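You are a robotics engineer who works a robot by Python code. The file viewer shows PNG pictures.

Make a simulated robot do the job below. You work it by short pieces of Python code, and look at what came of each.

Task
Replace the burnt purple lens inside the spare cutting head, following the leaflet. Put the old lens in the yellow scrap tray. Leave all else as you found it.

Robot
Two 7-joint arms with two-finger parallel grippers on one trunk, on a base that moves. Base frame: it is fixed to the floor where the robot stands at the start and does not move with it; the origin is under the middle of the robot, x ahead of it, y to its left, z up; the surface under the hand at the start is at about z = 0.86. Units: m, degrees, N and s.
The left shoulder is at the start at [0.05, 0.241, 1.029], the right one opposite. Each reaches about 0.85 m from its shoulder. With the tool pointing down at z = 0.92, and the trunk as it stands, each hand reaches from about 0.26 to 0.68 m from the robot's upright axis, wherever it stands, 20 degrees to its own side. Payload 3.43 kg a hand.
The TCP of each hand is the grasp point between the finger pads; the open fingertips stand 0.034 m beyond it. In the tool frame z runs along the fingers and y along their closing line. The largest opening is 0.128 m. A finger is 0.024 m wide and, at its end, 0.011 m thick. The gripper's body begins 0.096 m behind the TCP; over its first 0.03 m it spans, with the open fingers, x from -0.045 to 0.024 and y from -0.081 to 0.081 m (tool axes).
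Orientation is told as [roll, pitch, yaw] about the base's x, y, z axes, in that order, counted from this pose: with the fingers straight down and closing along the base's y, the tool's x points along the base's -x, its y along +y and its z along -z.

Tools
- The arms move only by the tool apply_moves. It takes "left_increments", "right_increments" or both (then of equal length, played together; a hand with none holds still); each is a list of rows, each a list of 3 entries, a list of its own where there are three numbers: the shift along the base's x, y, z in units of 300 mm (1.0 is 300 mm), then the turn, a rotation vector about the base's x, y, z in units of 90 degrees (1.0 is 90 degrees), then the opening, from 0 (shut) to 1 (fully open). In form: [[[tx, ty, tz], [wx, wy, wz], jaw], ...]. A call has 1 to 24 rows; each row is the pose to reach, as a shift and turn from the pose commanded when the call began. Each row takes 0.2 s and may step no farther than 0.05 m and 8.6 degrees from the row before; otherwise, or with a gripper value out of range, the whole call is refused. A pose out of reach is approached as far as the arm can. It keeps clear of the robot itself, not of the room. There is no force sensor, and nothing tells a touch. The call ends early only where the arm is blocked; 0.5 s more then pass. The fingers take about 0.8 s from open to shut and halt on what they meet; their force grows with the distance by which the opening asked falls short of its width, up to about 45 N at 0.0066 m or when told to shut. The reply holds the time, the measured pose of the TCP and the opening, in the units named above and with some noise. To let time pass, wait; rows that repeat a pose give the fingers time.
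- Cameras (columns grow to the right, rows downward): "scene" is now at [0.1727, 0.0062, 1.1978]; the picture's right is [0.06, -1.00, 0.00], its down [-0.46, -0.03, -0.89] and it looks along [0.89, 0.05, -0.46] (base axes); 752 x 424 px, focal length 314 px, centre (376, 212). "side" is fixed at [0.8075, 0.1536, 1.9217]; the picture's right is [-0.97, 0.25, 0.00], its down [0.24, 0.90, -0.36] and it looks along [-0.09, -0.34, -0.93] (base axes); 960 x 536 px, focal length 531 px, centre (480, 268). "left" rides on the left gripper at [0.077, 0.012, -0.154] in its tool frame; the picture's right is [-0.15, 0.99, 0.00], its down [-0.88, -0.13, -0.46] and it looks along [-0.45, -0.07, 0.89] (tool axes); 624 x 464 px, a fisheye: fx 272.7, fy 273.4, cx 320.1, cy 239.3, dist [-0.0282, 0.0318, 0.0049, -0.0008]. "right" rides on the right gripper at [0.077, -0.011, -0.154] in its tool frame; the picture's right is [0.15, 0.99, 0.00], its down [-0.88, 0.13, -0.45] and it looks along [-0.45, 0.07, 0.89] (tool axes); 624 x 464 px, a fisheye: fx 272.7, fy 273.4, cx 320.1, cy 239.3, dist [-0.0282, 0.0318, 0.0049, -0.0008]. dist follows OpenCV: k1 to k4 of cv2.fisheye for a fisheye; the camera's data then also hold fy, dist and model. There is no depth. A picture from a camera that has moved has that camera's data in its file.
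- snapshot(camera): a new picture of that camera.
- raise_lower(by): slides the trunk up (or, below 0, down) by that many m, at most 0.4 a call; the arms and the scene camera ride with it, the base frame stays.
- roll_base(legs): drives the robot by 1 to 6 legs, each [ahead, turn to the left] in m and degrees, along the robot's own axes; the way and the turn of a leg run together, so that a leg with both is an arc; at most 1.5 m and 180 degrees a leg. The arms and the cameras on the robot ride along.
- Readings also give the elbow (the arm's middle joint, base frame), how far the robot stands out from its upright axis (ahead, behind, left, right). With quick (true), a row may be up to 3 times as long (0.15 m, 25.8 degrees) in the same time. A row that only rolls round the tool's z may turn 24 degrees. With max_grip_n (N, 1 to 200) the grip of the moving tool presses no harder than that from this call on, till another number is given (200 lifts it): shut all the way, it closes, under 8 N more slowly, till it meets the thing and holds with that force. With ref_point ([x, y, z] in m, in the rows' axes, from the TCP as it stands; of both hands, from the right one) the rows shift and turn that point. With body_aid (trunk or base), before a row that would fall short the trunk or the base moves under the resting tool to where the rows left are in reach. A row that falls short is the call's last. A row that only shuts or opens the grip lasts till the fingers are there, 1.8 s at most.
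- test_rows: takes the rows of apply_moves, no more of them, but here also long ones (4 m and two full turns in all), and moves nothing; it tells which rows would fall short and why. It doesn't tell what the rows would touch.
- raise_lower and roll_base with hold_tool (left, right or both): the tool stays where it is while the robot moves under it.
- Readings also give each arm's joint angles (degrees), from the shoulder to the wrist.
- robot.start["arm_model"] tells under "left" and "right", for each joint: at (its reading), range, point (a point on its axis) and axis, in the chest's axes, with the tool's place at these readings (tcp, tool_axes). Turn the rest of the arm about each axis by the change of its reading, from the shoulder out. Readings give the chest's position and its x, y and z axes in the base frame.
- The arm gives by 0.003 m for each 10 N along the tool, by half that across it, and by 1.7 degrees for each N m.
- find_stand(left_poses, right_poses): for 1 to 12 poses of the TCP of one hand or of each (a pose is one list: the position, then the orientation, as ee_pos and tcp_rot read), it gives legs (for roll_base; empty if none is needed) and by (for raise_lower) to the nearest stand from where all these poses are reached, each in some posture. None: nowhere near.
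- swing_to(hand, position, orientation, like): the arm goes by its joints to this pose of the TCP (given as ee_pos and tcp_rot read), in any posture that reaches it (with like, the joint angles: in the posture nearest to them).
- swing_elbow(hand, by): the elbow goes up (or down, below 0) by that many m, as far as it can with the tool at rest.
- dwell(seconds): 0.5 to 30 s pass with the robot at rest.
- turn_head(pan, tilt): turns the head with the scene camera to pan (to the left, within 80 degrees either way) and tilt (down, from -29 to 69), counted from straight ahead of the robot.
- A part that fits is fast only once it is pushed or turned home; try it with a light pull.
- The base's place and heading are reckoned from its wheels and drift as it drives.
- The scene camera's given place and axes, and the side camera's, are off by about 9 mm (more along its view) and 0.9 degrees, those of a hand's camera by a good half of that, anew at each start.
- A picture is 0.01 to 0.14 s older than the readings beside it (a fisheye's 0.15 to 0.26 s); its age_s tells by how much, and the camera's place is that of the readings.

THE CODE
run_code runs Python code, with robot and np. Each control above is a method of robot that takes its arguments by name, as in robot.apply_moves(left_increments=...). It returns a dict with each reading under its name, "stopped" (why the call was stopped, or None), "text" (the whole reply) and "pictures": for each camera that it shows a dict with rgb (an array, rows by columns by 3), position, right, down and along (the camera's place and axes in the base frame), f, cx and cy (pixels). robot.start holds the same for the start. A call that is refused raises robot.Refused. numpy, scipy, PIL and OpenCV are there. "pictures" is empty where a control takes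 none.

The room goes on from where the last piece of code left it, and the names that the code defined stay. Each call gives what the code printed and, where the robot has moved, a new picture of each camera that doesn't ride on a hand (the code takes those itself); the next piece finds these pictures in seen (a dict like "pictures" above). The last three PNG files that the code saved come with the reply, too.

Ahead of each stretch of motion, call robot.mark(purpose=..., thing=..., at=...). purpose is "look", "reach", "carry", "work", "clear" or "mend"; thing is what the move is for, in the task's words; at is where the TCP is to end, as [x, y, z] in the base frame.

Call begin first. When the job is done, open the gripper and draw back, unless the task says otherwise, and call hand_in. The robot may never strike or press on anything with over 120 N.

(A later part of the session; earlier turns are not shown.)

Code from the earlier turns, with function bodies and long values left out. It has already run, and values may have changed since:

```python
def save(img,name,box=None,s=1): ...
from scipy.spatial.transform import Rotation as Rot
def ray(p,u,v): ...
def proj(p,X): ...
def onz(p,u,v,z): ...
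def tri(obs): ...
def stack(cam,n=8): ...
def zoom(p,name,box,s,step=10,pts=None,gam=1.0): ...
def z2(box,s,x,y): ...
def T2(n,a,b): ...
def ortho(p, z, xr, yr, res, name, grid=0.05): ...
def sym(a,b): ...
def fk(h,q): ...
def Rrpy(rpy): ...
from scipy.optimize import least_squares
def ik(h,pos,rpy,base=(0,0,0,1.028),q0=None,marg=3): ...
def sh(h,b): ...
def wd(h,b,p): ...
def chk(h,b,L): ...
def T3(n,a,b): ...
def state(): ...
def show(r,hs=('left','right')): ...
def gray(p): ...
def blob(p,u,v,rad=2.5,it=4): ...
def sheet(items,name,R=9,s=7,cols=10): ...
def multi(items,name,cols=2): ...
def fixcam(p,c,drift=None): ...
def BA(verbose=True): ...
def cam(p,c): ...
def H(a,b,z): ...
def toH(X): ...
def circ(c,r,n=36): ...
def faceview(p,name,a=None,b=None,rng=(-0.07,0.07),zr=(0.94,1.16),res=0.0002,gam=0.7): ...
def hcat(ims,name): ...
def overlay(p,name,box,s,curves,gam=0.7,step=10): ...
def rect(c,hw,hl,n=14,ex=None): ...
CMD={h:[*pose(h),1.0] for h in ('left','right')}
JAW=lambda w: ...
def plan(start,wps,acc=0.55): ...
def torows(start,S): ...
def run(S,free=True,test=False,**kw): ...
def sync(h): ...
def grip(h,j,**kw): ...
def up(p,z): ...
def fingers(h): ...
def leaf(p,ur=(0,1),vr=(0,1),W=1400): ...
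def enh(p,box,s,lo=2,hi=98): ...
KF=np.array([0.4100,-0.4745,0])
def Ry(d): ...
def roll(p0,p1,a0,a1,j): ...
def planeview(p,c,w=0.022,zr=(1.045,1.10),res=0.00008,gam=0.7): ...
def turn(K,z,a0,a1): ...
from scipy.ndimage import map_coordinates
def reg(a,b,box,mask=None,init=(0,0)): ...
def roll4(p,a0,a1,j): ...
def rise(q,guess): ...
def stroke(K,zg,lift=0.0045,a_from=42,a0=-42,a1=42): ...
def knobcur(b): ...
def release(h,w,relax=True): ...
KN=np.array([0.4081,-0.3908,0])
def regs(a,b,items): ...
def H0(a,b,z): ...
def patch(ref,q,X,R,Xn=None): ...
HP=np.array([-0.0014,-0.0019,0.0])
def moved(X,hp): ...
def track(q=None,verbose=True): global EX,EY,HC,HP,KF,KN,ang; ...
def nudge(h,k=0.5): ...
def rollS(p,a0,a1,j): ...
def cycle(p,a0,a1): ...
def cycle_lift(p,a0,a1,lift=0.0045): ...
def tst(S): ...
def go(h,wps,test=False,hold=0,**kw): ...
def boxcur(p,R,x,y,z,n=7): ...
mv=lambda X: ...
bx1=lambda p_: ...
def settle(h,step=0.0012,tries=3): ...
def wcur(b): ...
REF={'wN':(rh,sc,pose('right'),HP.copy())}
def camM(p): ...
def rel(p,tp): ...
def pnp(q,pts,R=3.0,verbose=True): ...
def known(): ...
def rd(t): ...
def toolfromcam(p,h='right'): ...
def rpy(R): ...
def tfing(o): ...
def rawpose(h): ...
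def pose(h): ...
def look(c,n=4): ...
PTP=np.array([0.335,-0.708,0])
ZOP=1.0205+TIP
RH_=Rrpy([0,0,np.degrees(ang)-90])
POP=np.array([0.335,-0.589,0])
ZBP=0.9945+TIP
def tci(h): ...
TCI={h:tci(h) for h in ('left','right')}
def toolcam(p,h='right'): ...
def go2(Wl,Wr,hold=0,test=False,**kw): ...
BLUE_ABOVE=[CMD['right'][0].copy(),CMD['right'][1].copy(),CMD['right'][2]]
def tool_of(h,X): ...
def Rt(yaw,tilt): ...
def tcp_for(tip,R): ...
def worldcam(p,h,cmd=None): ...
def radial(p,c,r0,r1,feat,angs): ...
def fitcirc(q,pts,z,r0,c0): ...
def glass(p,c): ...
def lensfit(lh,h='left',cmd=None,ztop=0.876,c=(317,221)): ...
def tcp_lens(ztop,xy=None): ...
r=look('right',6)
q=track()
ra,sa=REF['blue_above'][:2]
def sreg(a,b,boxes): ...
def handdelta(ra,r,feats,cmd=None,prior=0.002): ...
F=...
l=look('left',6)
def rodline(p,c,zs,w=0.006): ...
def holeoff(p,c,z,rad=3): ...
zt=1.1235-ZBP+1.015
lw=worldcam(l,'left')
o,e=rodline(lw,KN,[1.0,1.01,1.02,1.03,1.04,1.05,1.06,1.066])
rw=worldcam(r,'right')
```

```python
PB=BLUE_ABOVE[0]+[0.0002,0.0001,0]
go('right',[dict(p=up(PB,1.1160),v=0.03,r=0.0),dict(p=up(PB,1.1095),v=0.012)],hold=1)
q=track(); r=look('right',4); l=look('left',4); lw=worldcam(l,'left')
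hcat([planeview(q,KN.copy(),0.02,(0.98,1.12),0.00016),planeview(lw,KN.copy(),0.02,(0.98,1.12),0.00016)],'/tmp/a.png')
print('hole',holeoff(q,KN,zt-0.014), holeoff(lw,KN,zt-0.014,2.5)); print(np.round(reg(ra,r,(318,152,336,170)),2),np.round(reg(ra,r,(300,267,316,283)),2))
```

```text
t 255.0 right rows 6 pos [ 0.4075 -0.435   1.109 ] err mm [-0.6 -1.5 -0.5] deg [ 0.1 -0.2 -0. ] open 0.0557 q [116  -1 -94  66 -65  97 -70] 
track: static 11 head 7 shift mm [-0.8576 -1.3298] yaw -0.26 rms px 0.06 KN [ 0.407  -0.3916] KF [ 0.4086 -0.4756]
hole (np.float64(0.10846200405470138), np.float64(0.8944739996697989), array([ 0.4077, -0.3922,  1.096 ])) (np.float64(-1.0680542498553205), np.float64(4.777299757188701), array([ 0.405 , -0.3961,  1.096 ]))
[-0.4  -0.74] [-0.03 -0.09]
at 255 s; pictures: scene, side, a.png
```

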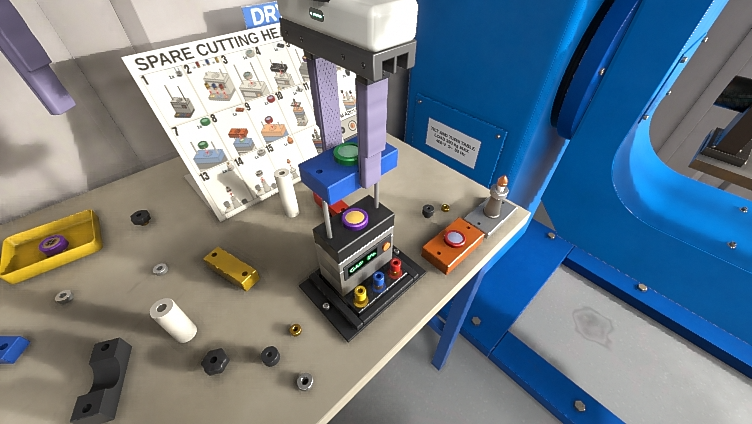

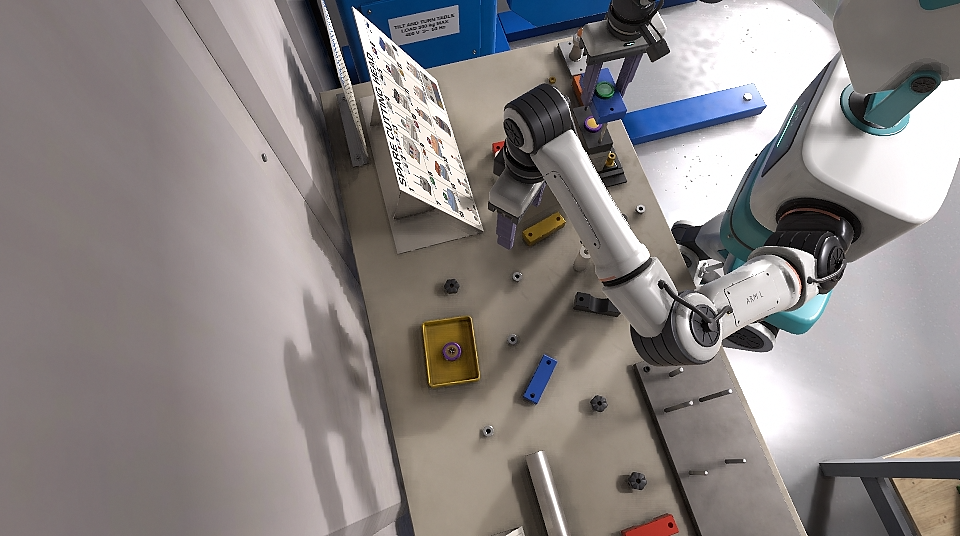

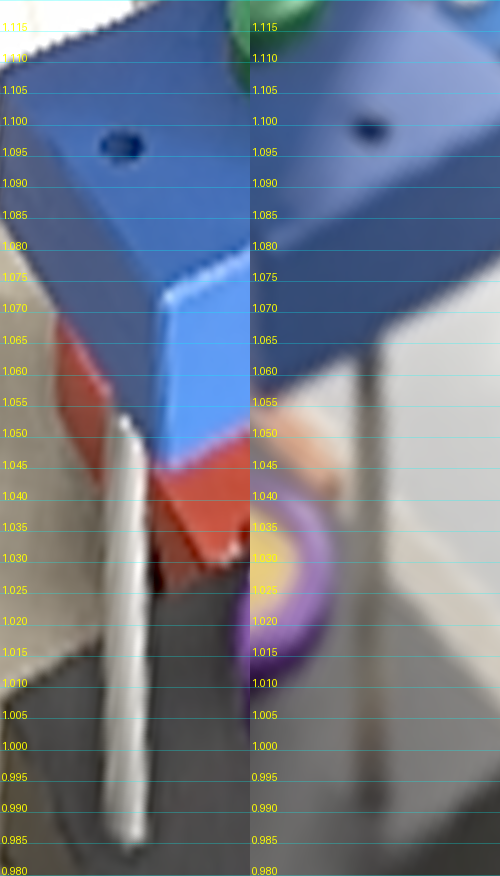

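```python
go('right',[dict(p=up(PB,1.040),v=0.06,r=0.0),dict(p=up(PB,ZBP-0.004),v=0.018)],hold=1)
q=track(); r=look('right',4)
rs,ss=REF['blue_seated']
hcat([overlay(ss,None,(295,150,410,290),6,[]),overlay(q,None,(295,150,410,290),6,[])],'/tmp/a.png')
sreg(ss,q,{'corner':(322,228,345,250),'disp':(345,250,392,282),'cornerF':(385,195,400,215),'lens':(336,190,356,210),'finger':(358,215,378,236)})
```

```text
t 257.5 right rows 12 pos [ 0.4075 -0.4341  1.0287] err mm [-0.6 -0.5  4.2] deg [ 0.1 -0.1 -0.1] open 0.0557 q [108   1 -98  73 -70  88 -66] 
track: static 11 head 7 shift mm [-0.8356 -1.3346] yaw -0.25 rms px 0.07 KN [ 0.407  -0.3916] KF [ 0.4087 -0.4756]
   corner [-0.2  -0.57]
   disp [ 0.03 -0.47]
   cornerF [-0.24 -0.71]
   lens [-0.23 -0.71]
   finger [-0.32 -0.69]
at 258 s; pictures: scene, side, a.png
```

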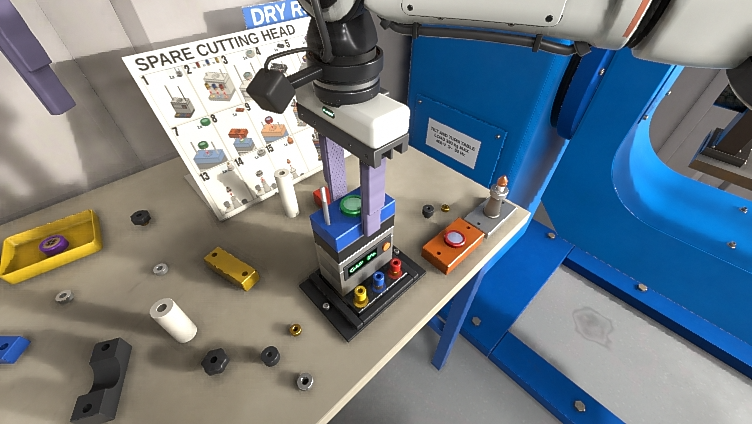

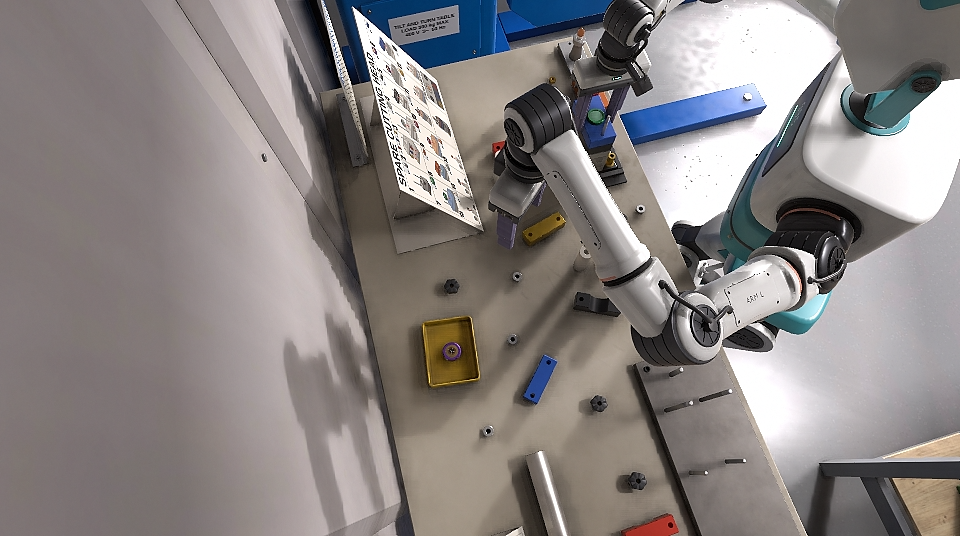

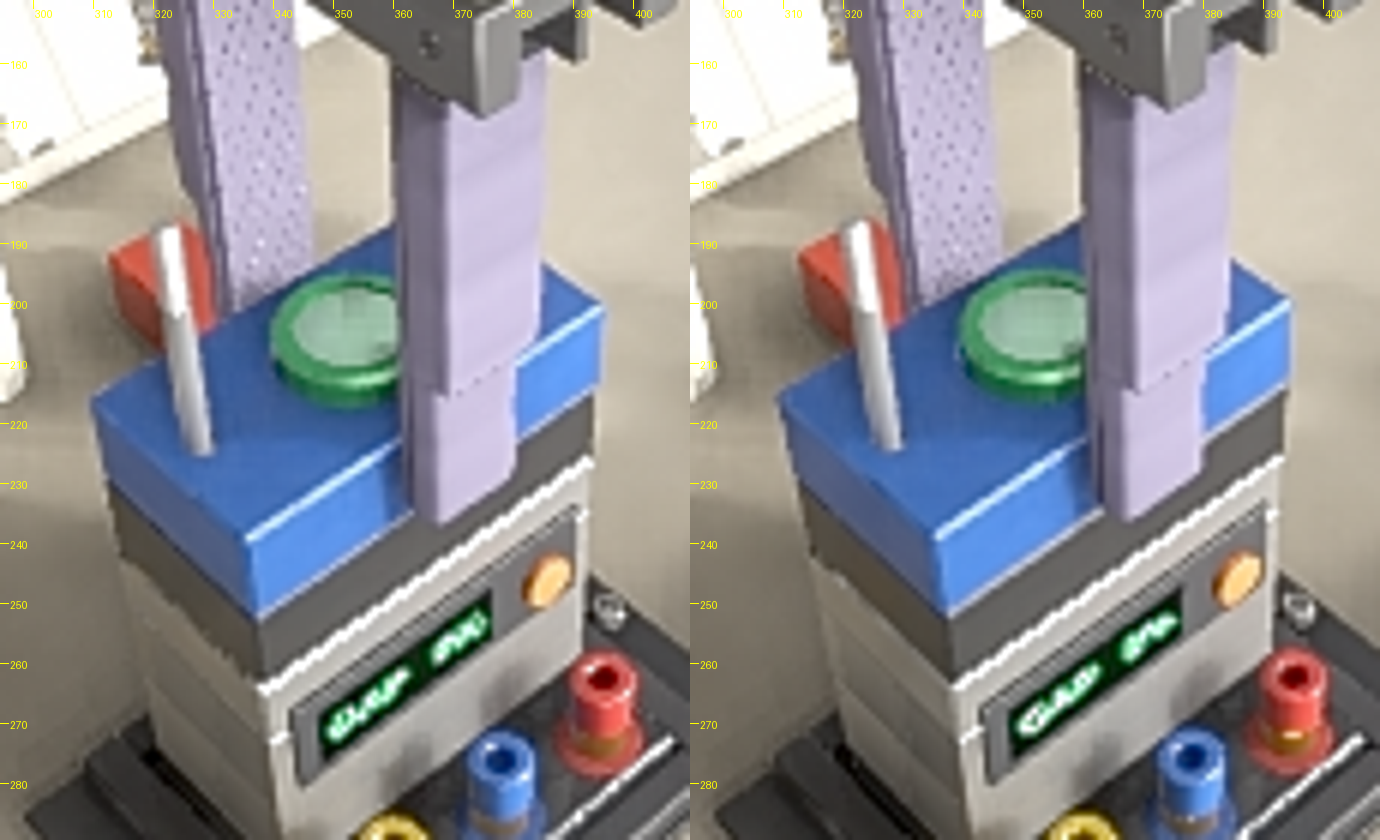

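```python
robot.mark(purpose='clear',thing='blue plate',at=up(PB,1.125).tolist())
S=[(up(PB,ZBP-0.0005),RH_,0.0),(up(PB,ZBP-0.0005),RH_,JAW(0.076))]
run({'right':S})
print(POP,PTP)
PO=np.array([POP[0],POP[1],0.9003])
robot.mark(purpose='reach',thing='orange plate',at=PO.tolist())
W=[dict(p=up(PB,1.128),v=0.16,r=0.02),dict(p=[0.355,-0.565,1.125],r=0.04),dict(p=up(PO,1.04),r=0.04),dict(p=up(PO,0.94),r=0.0),dict(p=PO,v=0.08)]
go('right',W,hold=2)
r=look('right',4); q=track()
ro,so=REF['orange_table']
hcat([overlay(ro,None,(230,110,400,330),4,[]),overlay(r,None,(230,110,400,330),4,[])],'/tmp/a.png')
```

```text
t 258.5 right rows 2 pos [ 0.4074 -0.4339  1.0285] err mm [-0.7 -0.3  0.5] deg [ 0.1 -0.  -0.1] open 0.0758 q [108   1 -98  73 -70  89 -66] 
[ 0.335 -0.589  0.   ] [ 0.335 -0.708  0.   ]
t 261.8 right rows 16 pos [ 0.3342 -0.5905  0.9005] err mm [-0.8 -1.5  0.2] deg [ 0.1 -0.  -0.1] open 0.0758 q [  96   22 -106   81  -82   78  -81] 
track: static 11 head 7 shift mm [-0.9156 -1.2961] yaw -0.22 rms px 0.06 KN [ 0.4069 -0.3916] KF [ 0.4086 -0.4756]
at 262 s; pictures: scene, side, a.png
```

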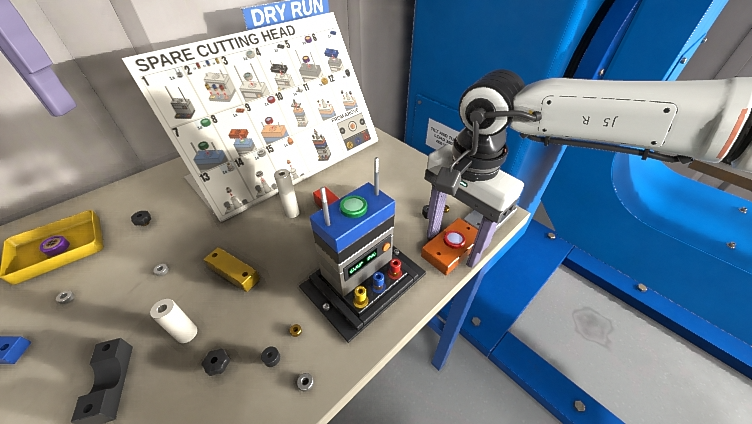

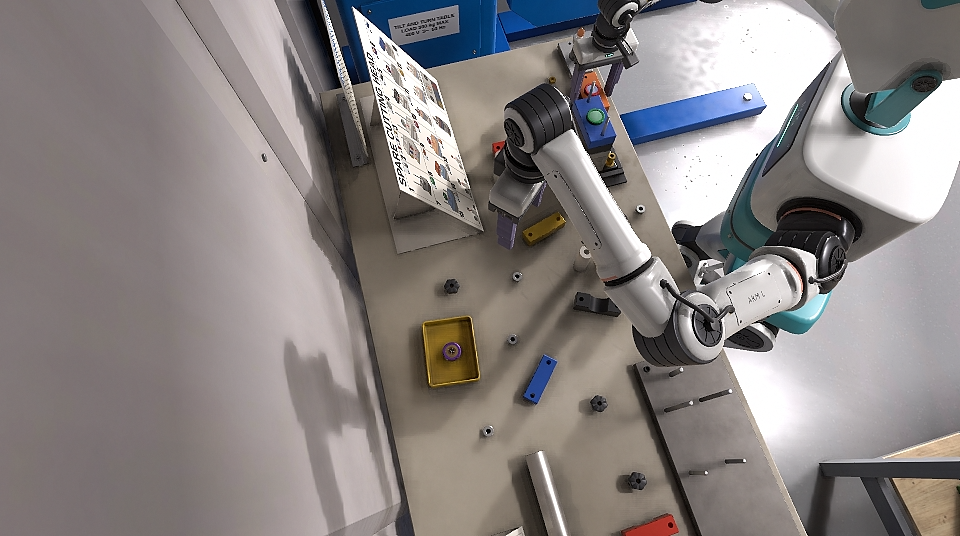

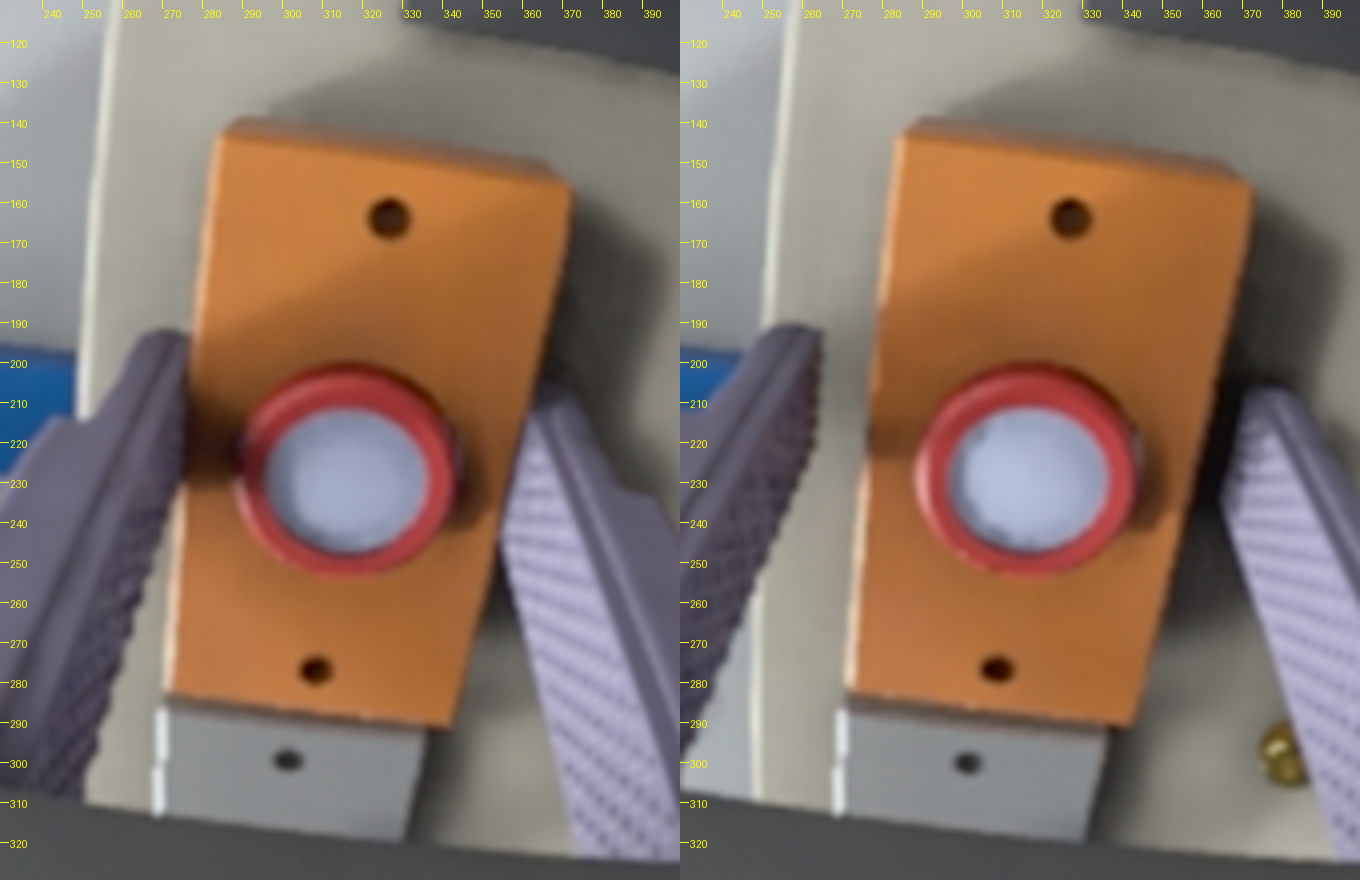

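```python
grip('right',0.0,max_grip_n=40)
r=look('right',6)
def holes_tool(p,ztool,guess):
    t=toolcam(p); out=[]
    g=np.asarray(p['rgb'],float)
    for (u,v),(r0,r1) in zip(guess,((3,8),(2,6.5))):
        u,v=blob(p,u,v,r1-1.5)
        bg=np.median(g[int(v)-10:int(v)+11,int(u)-10:int(u)+11].reshape(-1,3),0); feat=np.linalg.norm(g-bg,axis=2)
        pts=radial(p,(u,v),r0,r1,feat,np.arange(0,360,15))
        P=np.array([onz(t,a,b,ztool) for a,b in pts])
        s=least_squares(lambda x:np.hypot(P[:,0]-x[0],P[:,1]-x[1])-x[2],[P[:,0].mean(),P[:,1].mean(),0.0034],loss='soft_l1',f_scale=0.0002,x_scale=0.001)
        out.append(s.x)
    out=np.array(out); print('holes (tool mm)',np.round(out*1000,2).tolist(),'mid',np.round(out[:,:2].mean(0)*1000,2),'dist %.2f'%(1000*np.linalg.norm(out[0,:2]-out[1,:2])),'yaw %.2f'%np.degrees(np.arctan2(out[0,1]-out[1,1],out[0,0]-out[1,0])))
    return out
hb=holes_tool(ra,ZBP-1.015,[(327,161),(308,275)])
ho0=holes_tool(REF['orange_above'][0],ZOP-1.041,[(327,164),(308,277)])
ho=holes_tool(r,ZOP-1.041,[(327,164),(308,277)])
```

```text
t 263.2 right rows 1 pos [ 0.3352 -0.5906  0.902 ] err mm [ 0.2 -1.6  1.7] deg [ 0.1 -0.1  0. ] open 0.0559 q [  97   22 -106   81  -82   78  -81] 
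holes (tool mm) [[42.98, 0.21, 3.26], [-41.18, -0.02, 3.01]] mid [0.9 0.1] dist 84.16 yaw 0.15
holes (tool mm) [[41.15, 0.09, 3.31], [-42.96, 0.04, 3.05]] mid [-0.91  0.07] dist 84.11 yaw 0.03
holes (tool mm) [[41.45, -0.04, 3.2], [-42.23, 0.01, 3.06]] mid [-0.39 -0.01] dist 83.68 yaw -0.03
at 263 s; pictures: scene, side
```

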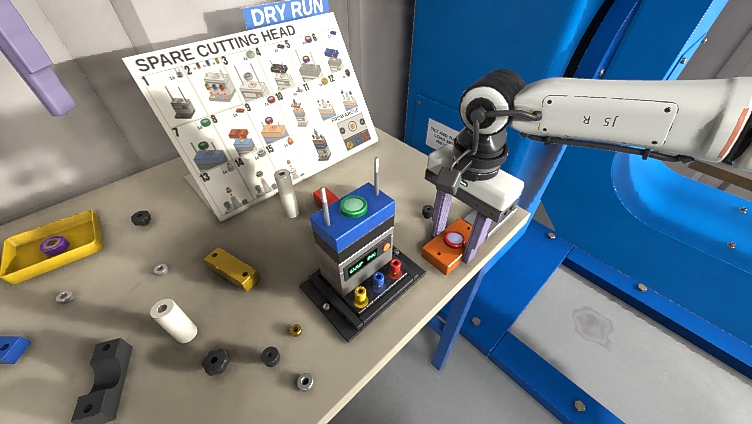

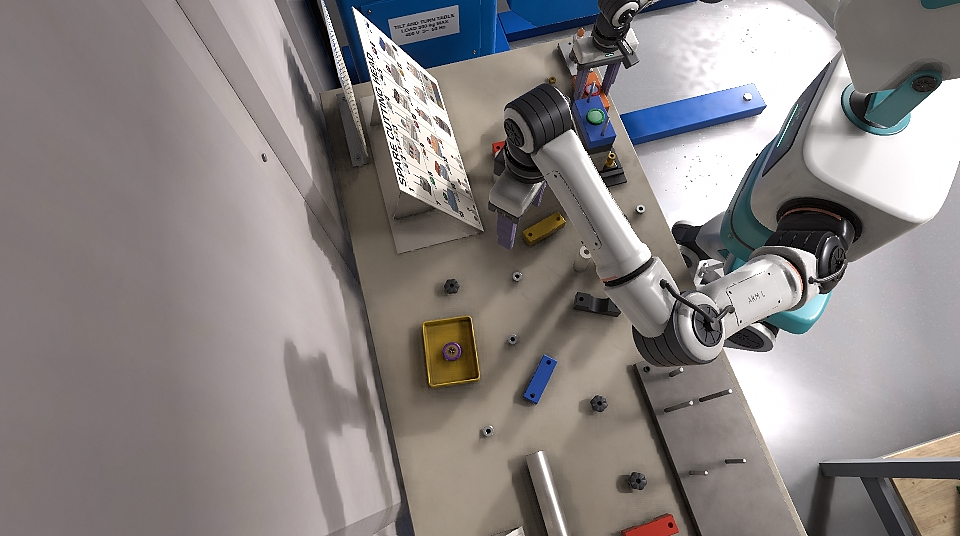

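```python
def holes_fix(p,z0,guess):
    h=holes_tool(p,z0,guess); t=TCI['right'][0]; k=0.08413/np.linalg.norm(h[0,:2]-h[1,:2])
    m=t[:2]+(h[:,:2].mean(0)-t[:2])*k; z=t[2]+(z0-t[2])*k
    print('  -> mid',np.round(m*1000,2),'z',round(z*1000,2)); return m,z
mb,zb=holes_fix(ra,ZBP-1.015,[(327,161),(308,275)]); mo,zo=holes_fix(r,ZOP-1.041,[(327,164),(308,277)])
PO2=up(PB+RH_@np.r_[mb-mo,0],1.1235+zo-zb); print(PO2)
robot.mark(purpose='carry',thing='orange plate',at=up(PO2,ZOP).tolist())
W=[dict(p=up(PO,0.93),v=0.1,r=0.0),dict(p=up(PO,1.06),r=0.04),dict(p=[0.355,-0.565,1.128],r=0.04),dict(p=PO2)]
go('right',W,hold=2)
r=look('right',6); q=track(); l=look('left',6); lw=worldcam(l,'left')
mo2,zo2=holes_fix(r,ZOP-1.041,[(327,164),(308,277)])
def pv(z0=1.0,z1=1.12,res=0.00013):
    hcat([planeview(q,KN.copy(),0.018,(z0,z1),res),planeview(lw,KN.copy(),0.018,(z0,z1),res)],'/tmp/a.png')
pv()
ra2=REF['orange_above'][0]
F=[((305,97,321,113),0.88),((275,120,292,136),0.91),((373,193,430,225),0.875),((470,150,540,250),0.93),((390,62,465,95),0.875),((268,30,330,80),0.87),((100,190,230,240),0.05),((90,100,175,160),0.0),((425,165,470,205),0.92)]
x=handdelta(ra2,r,F); x=handdelta(ra,r,F)
```

```text
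holes (tool mm) [[42.98, 0.21, 3.26], [-41.18, -0.02, 3.01]] mid [0.9 0.1] dist 84.16 yaw 0.15
  -> mid [0.92 0.1 ] z 13.44
holes (tool mm) [[41.45, -0.04, 3.2], [-42.23, 0.01, 3.06]] mid [-0.39 -0.01] dist 83.68 yaw -0.03
  -> mid [-0.79  0.04] z 14.38
[ 0.4081 -0.4318  1.1244]
t 266.0 right rows 13 pos [ 0.4068 -0.4324  1.1244] err mm [-1.3 -0.6 -0.1] deg [ 0.1 -0.1 -0.2] open 0.0559 q [116  -2 -92  64 -65  99 -70] 
track: static 12 head 7 shift mm [-0.8537 -1.2742] yaw -0.24 rms px 0.06 KN [ 0.407  -0.3916] KF [ 0.4087 -0.4756]
holes (tool mm) [[41.5, -0.01, 3.29], [-42.26, -0.05, 3.04]] mid [-0.38 -0.03] dist 83.76 yaw 0.02
  -> mid [-0.71  0.01] z 14.24
hand moved mm [-0.96  1.03  0.46] deg [ 0.01  0.03 -0.05] sd [0.21 0.24 0.22] rms 0.07
hand moved mm [-0.78  1.82 -0.1 ] deg [-0.02  0.07 -0.07] sd [0.21 0.23 0.23] rms 0.11
at 266 s; pictures: scene, side, a.png
```

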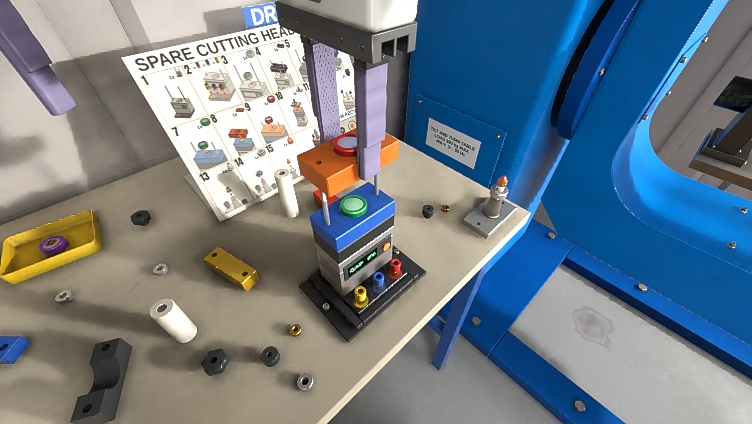

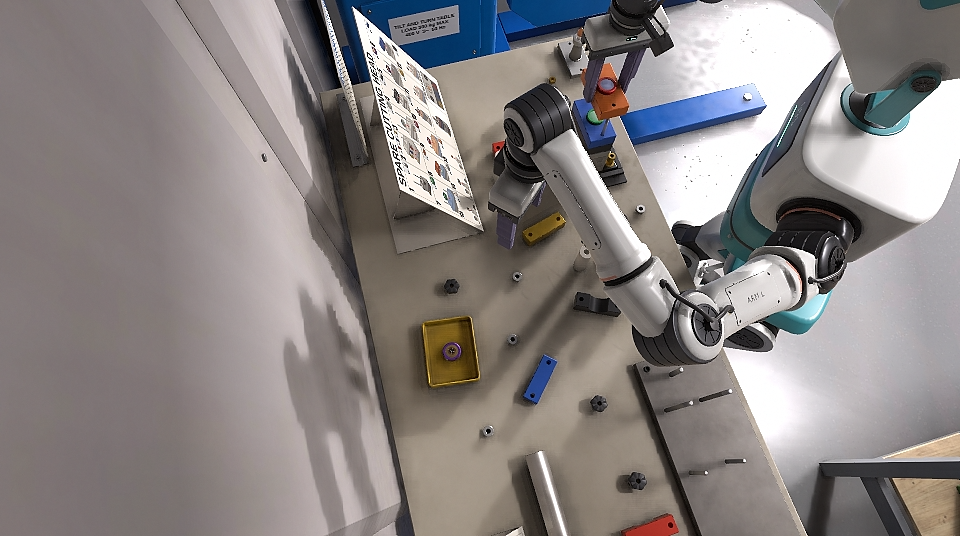

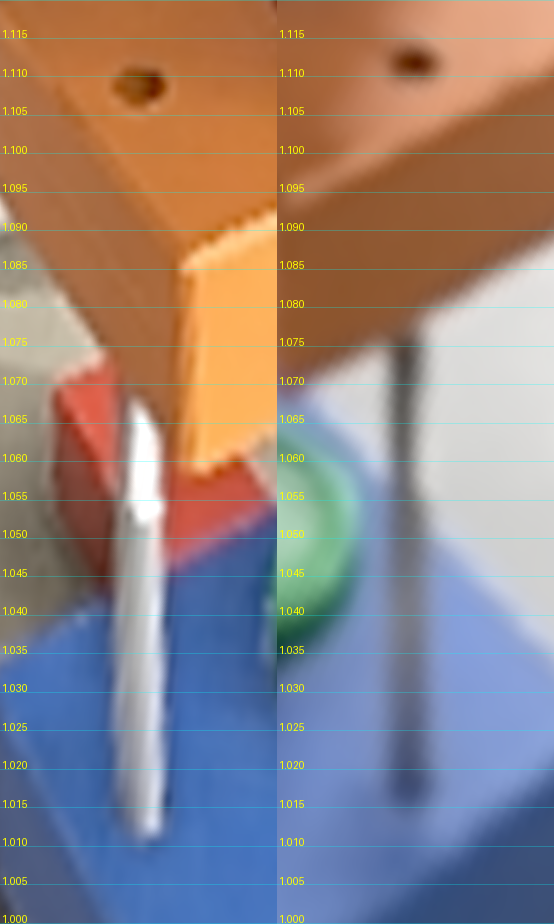

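```python
PO3=PO2+[0.0007,-0.00035,0]
go('right',[dict(p=up(PO3,1.1175),v=0.03,r=0.0),dict(p=up(PO3,1.1105),v=0.012)],hold=1)
q=track(); r=look('right',4); l=look('left',4); lw=worldcam(l,'left'); pv()
holes_fix(r,ZOP-1.041,[(327,164),(308,277)])
```

```text
t 267.2 right rows 6 pos [ 0.4097 -0.4328  1.1104] err mm [ 0.9 -0.7 -0.1] deg [ 0.1 -0.  -0.1] open 0.0559 q [115  -1 -93  65 -66  97 -69] 
track: static 12 head 7 shift mm [-0.8887 -1.2499] yaw -0.23 rms px 0.06 KN [ 0.4069 -0.3915] KF [ 0.4086 -0.4755]
holes (tool mm) [[41.44, -0.01, 3.21], [-42.26, -0.03, 3.03]] mid [-0.41 -0.02] dist 83.70 yaw 0.02
  -> mid [-0.79  0.03] z 14.34
at 267 s; pictures: scene, side, a.png
```

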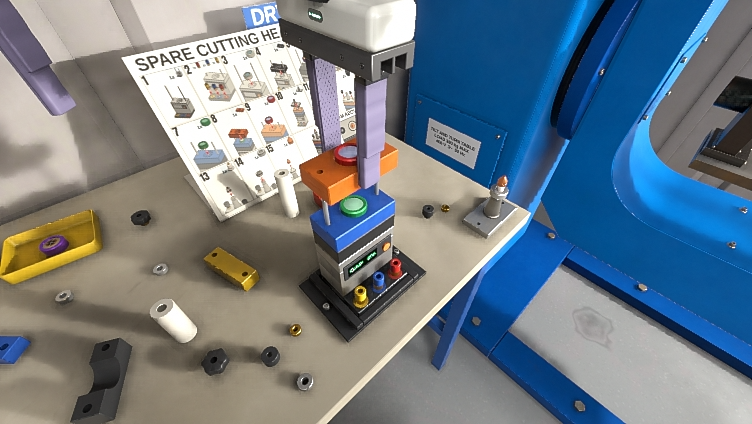

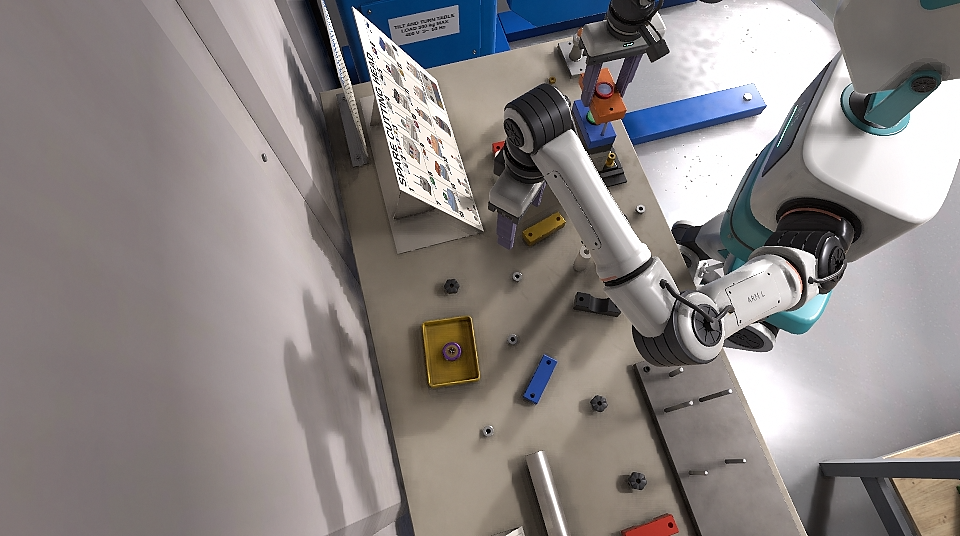

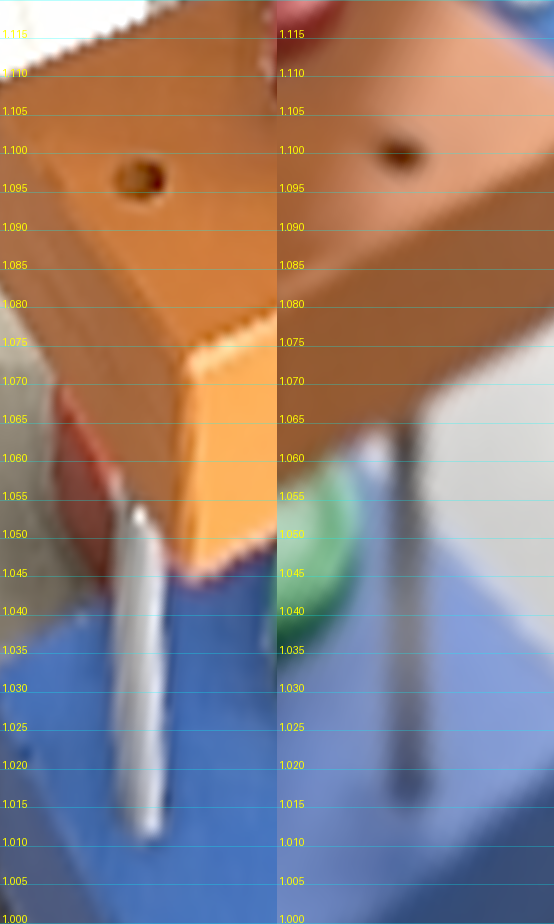

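```python
PO4=PO2+[0.0003,-0.00015,0]; ZO2=ZOP+zo-zb
go('right',[dict(p=up(PO4,ZO2+0.012),v=0.06,r=0.0),dict(p=up(PO4,ZO2-0.004),v=0.018)],hold=1)
q=track(); r=look('right',4)
rs,ss=REF['orange_seated']
hcat([overlay(ss,None,(295,140,410,280),6,[]),overlay(q,None,(295,140,410,280),6,[])],'/tmp/a.png')
sreg(ss,q,{'corner':(322,212,345,234),'disp':(345,250,392,282),'cornerF':(385,180,400,200),'lens':(336,175,356,197),'bluecorner':(325,238,345,262)})
```

```text
t 269.3 right rows 10 pos [ 0.4071 -0.4328  1.0551] err mm [-1.3 -0.9  3.7] deg [ 0.1 -0.  -0. ] open 0.0559 q [111   0 -96  71 -68  91 -67] 
track: static 12 head 7 shift mm [-0.8223 -1.3138] yaw -0.27 rms px 0.05 KN [ 0.407  -0.3916] KF [ 0.4087 -0.4756]
   corner [-0.06 -0.4 ]
   disp [ 0.02 -0.06]
   cornerF [-0.08 -0.26]
   lens [ 0.04 -0.24]
   bluecorner [0.1  0.13]
at 269 s; pictures: scene, side, a.png
```

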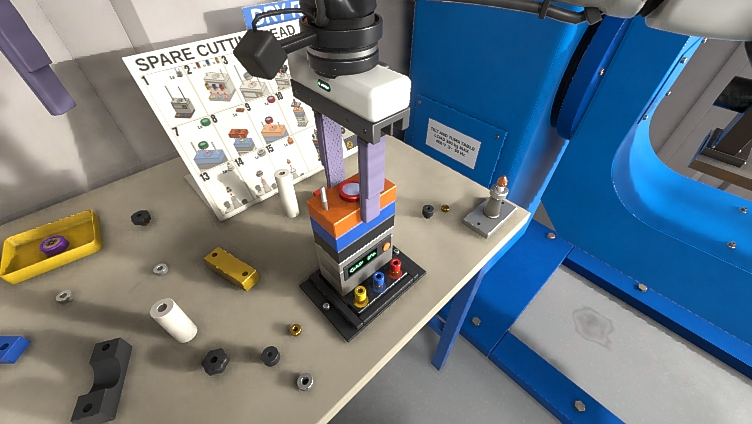

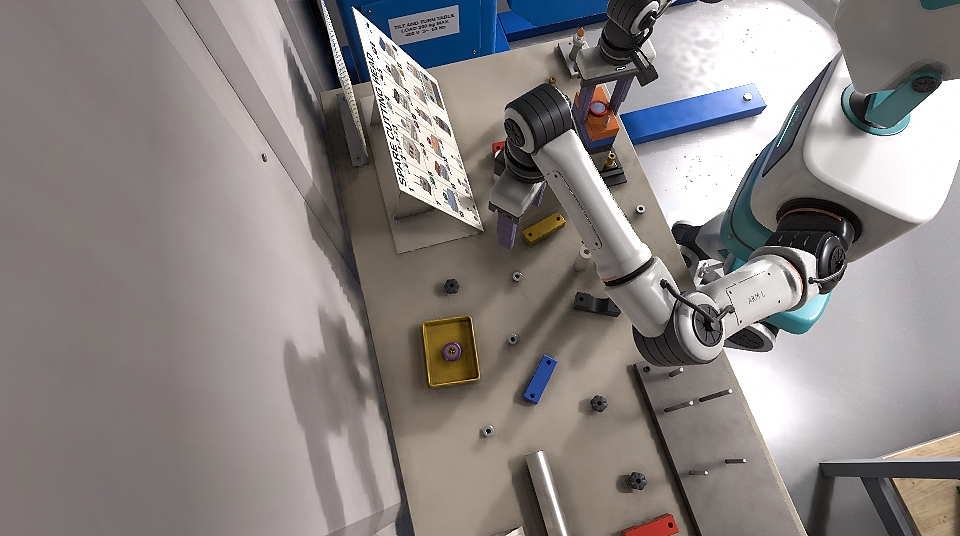

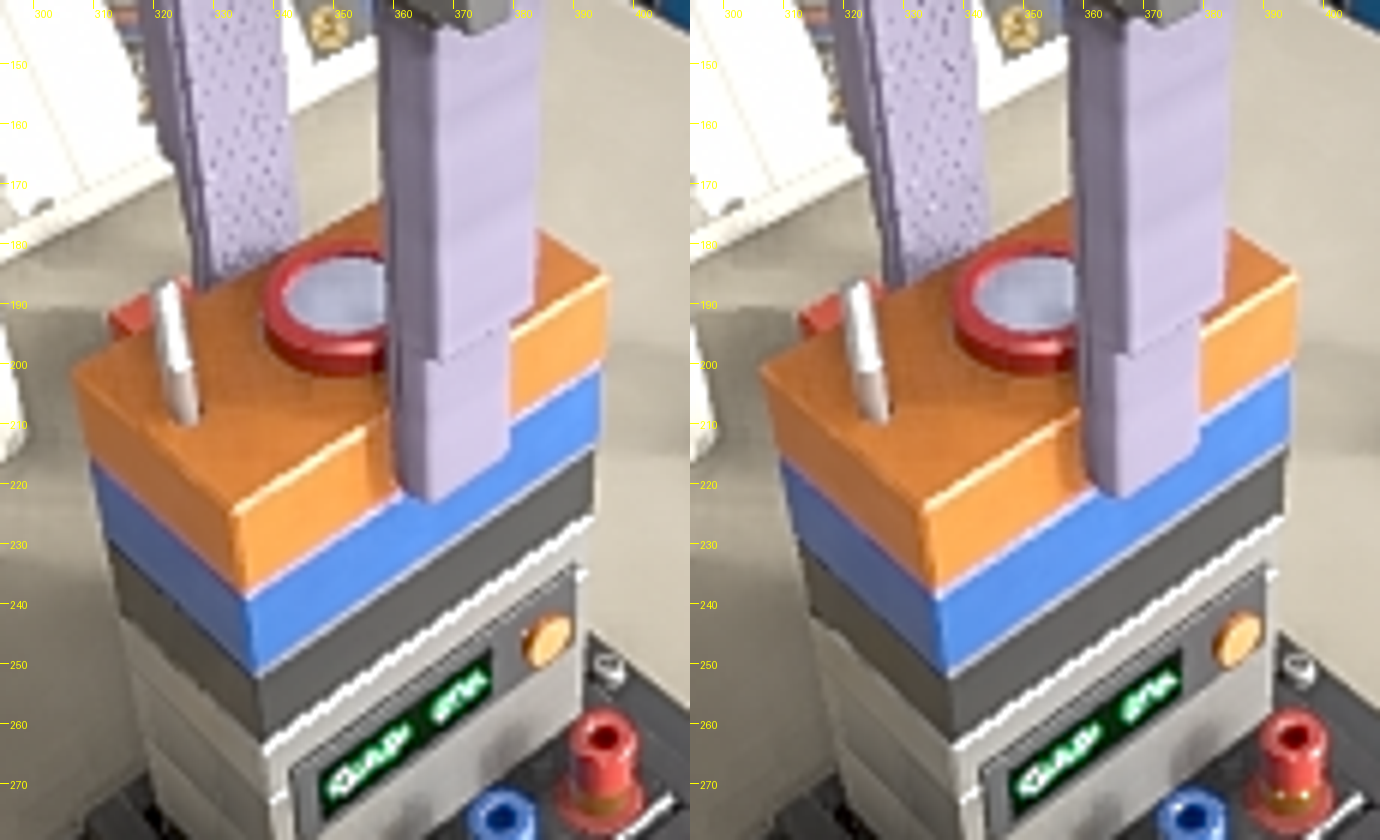

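```python
robot.mark(purpose='clear',thing='orange plate',at=up(PO4,1.125).tolist())
run({'right':[(up(PO4,ZO2-0.0005),RH_,0.0),(up(PO4,ZO2-0.0005),RH_,JAW(0.076))]})
PT=np.array([PTP[0],PTP[1],0.898])
robot.mark(purpose='reach',thing='top plate',at=PT.tolist())
W=[dict(p=up(PO4,1.128),v=0.16,r=0.02),dict(p=[0.375,-0.58,1.125],r=0.05),dict(p=up(PT,1.04),r=0.035),dict(p=up(PT,0.94),r=0.0),dict(p=PT,v=0.08)]
go('right',W,hold=2)
r=look('right',4); q=track()
ro,so=REF['top_table']
hcat([overlay(ro,None,(230,110,400,330),4,[]),overlay(r,None,(230,110,400,330),4,[])],'/tmp/a.png')
```

```text
t 270.0 right rows 2 pos [ 0.4084 -0.4318  1.055 ] err mm [-0.   0.2  0. ] deg [ 0.1  0.  -0.1] open 0.0760 q [111   0 -96  71 -68  91 -67] 
t 273.5 right rows 17 pos [ 0.3346 -0.7087  0.8973] err mm [-0.4 -0.7 -0.7] deg [ 0.1 -0.1 -0.1] open 0.0760 q [  94   21 -105   55  -79   80 -104] 
track: static 10 head 7 shift mm [-0.9591 -1.206 ] yaw -0.24 rms px 0.08 KN [ 0.4069 -0.3915] KF [ 0.4086 -0.4755]
at 274 s; pictures: scene, side, a.png
```

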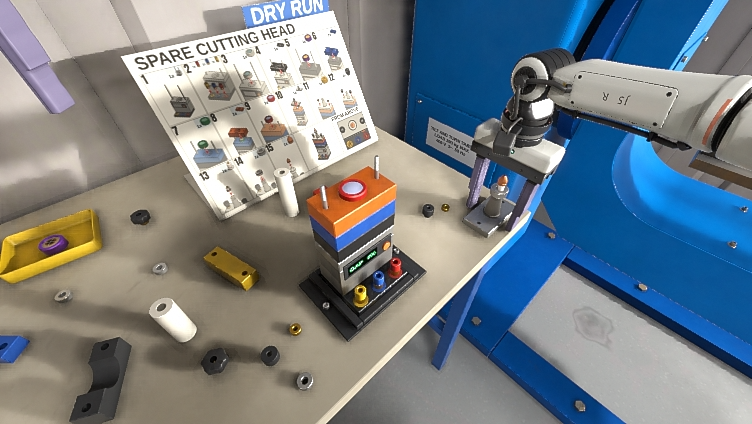

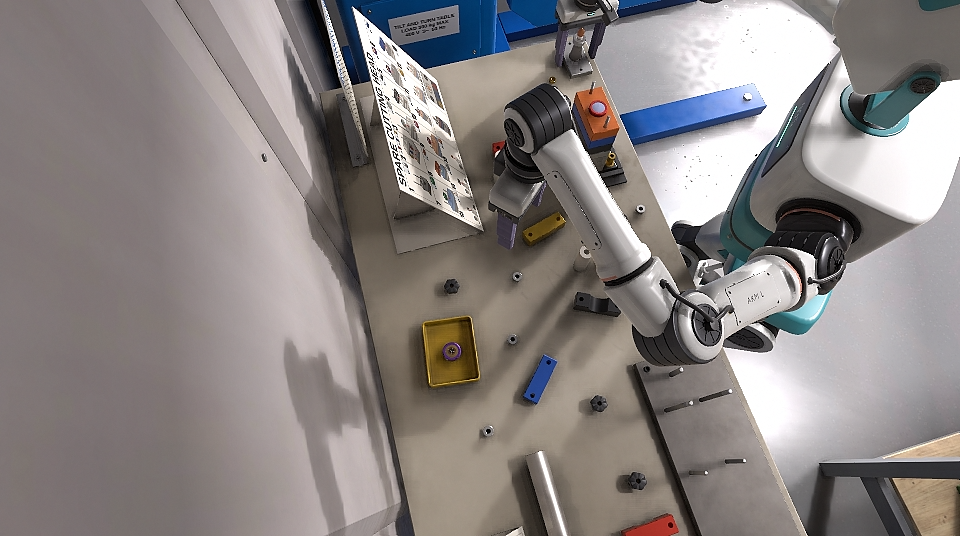

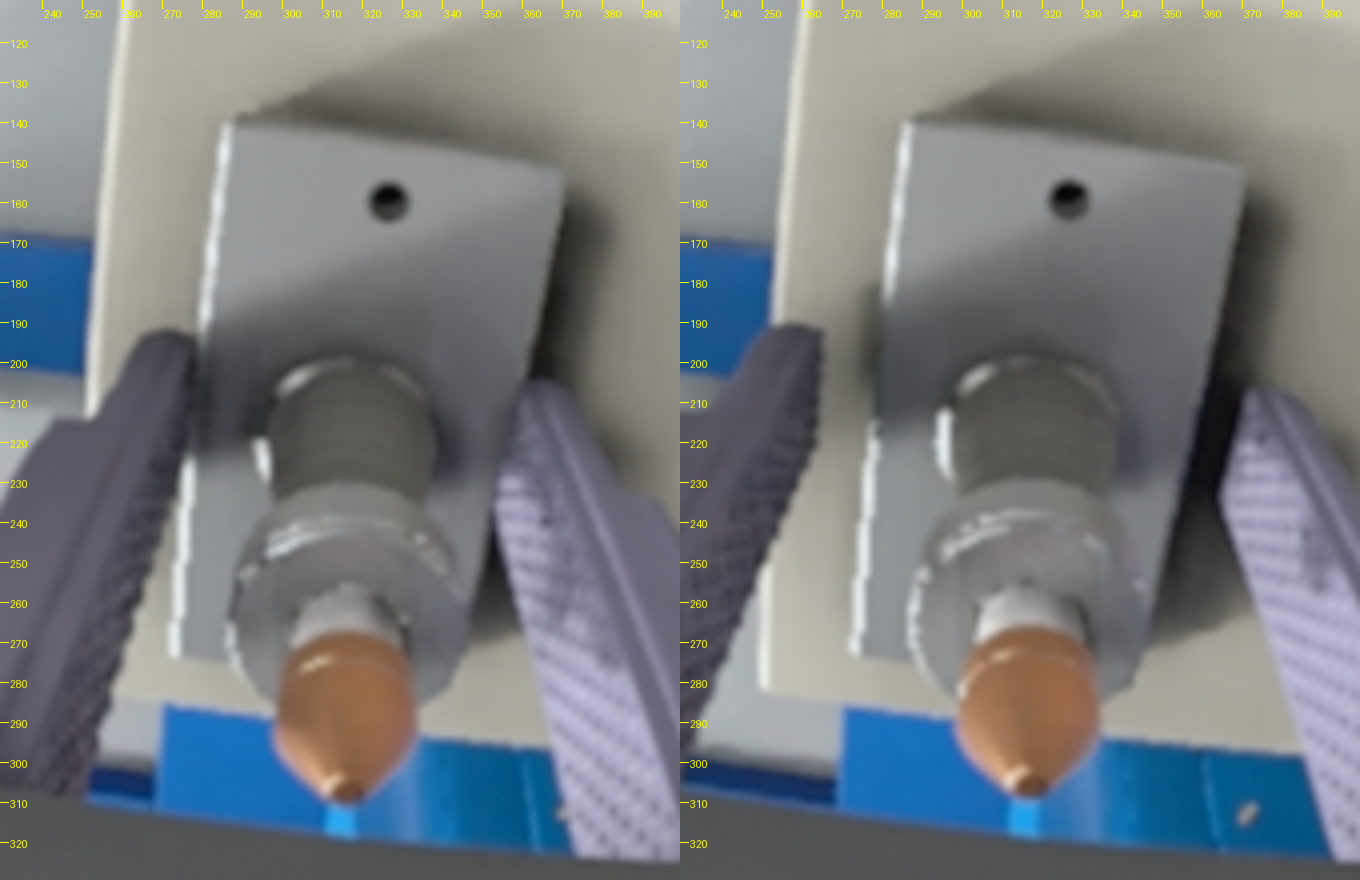

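```python
grip('right',0.0,max_grip_n=40)
r=look('right',6); rt=REF['top_above'][0]
def topdelta(rt,r):
    t=toolcam(rt); feats=[((318,151,336,169),0.023),((308,298,324,311),-0.064),((298,264,334,290),-0.05),((280,135,296,150),0.023),((360,146,374,162),0.023),((296,195,336,210),0.023)]
    X=[];U=[]
    for bx,z in feats:
        u=np.array([(bx[0]+bx[2])/2,(bx[1]+bx[3])/2]); d=reg(rt,r,bx); X.append(onz(t,*u,z)); U.append(u+d); print('  ',bx,np.round(d,2))
    X=np.array(X);U=np.array(U)
    s=least_squares(lambda x:((proj(t,X+x)-U)/0.15).ravel(),np.zeros(3),loss='soft_l1',x_scale=0.001); print('plate in hand moved (tool mm)',np.round(s.x*1000,2),'rms',np.std(s.fun)*.15)
    return s.x
dT=topdelta(rt,r)
def hole1(p,ztool,uv,r0=3,r1=8):
    t=toolcam(p); g=np.asarray(p['rgb'],float); u,v=blob(p,*uv,r1-1.5)
    bg=np.median(g[int(v)-10:int(v)+11,int(u)-10:int(u)+11].reshape(-1,3),0); feat=np.linalg.norm(g-bg,axis=2)
    pts=radial(p,(u,v),r0,r1,feat,np.arange(0,360,15)); P=np.array([onz(t,a,b,ztool) for a,b in pts])
    s=least_squares(lambda x:np.hypot(P[:,0]-x[0],P[:,1]-x[1])-x[2],[P[:,0].mean(),P[:,1].mean(),0.0034],loss='soft_l1',f_scale=0.0002,x_scale=0.001); return s.x
print(hole1(rt,0.023,(327,160))*1000,hole1(r,0.023+dT[2],(327,160))*1000)
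hcat([overlay(rt,None,(230,110,400,330),4,[]),overlay(r,None,(230,110,400,330),4,[])],'/tmp/a.png')
```

```text
t 274.7 right rows 1 pos [ 0.3358 -0.708   0.8979] err mm [ 0.8 -0.  -0.1] deg [ 0.1 -0.1  0. ] open 0.0560 q [  94   21 -105   55  -79   80 -104] 
   (318, 151, 336, 169) [-0.64 -2.17]
   (308, 298, 324, 311) [ 2.05 -2.98]
   (298, 264, 334, 290) [ 0.51 -1.98]
   (280, 135, 296, 150) [-0.8   0.14]
   (360, 146, 374, 162) [-3.66  0.21]
   (296, 195, 336, 210) [ 1.2  -1.64]
plate in hand moved (tool mm) [-0.33  0.24  2.36] rms 1.2887073492559151
[41.8437  0.1741  3.3191] [42.0624  0.0254  3.305 ]
at 275 s; pictures: scene, side, a.png
```

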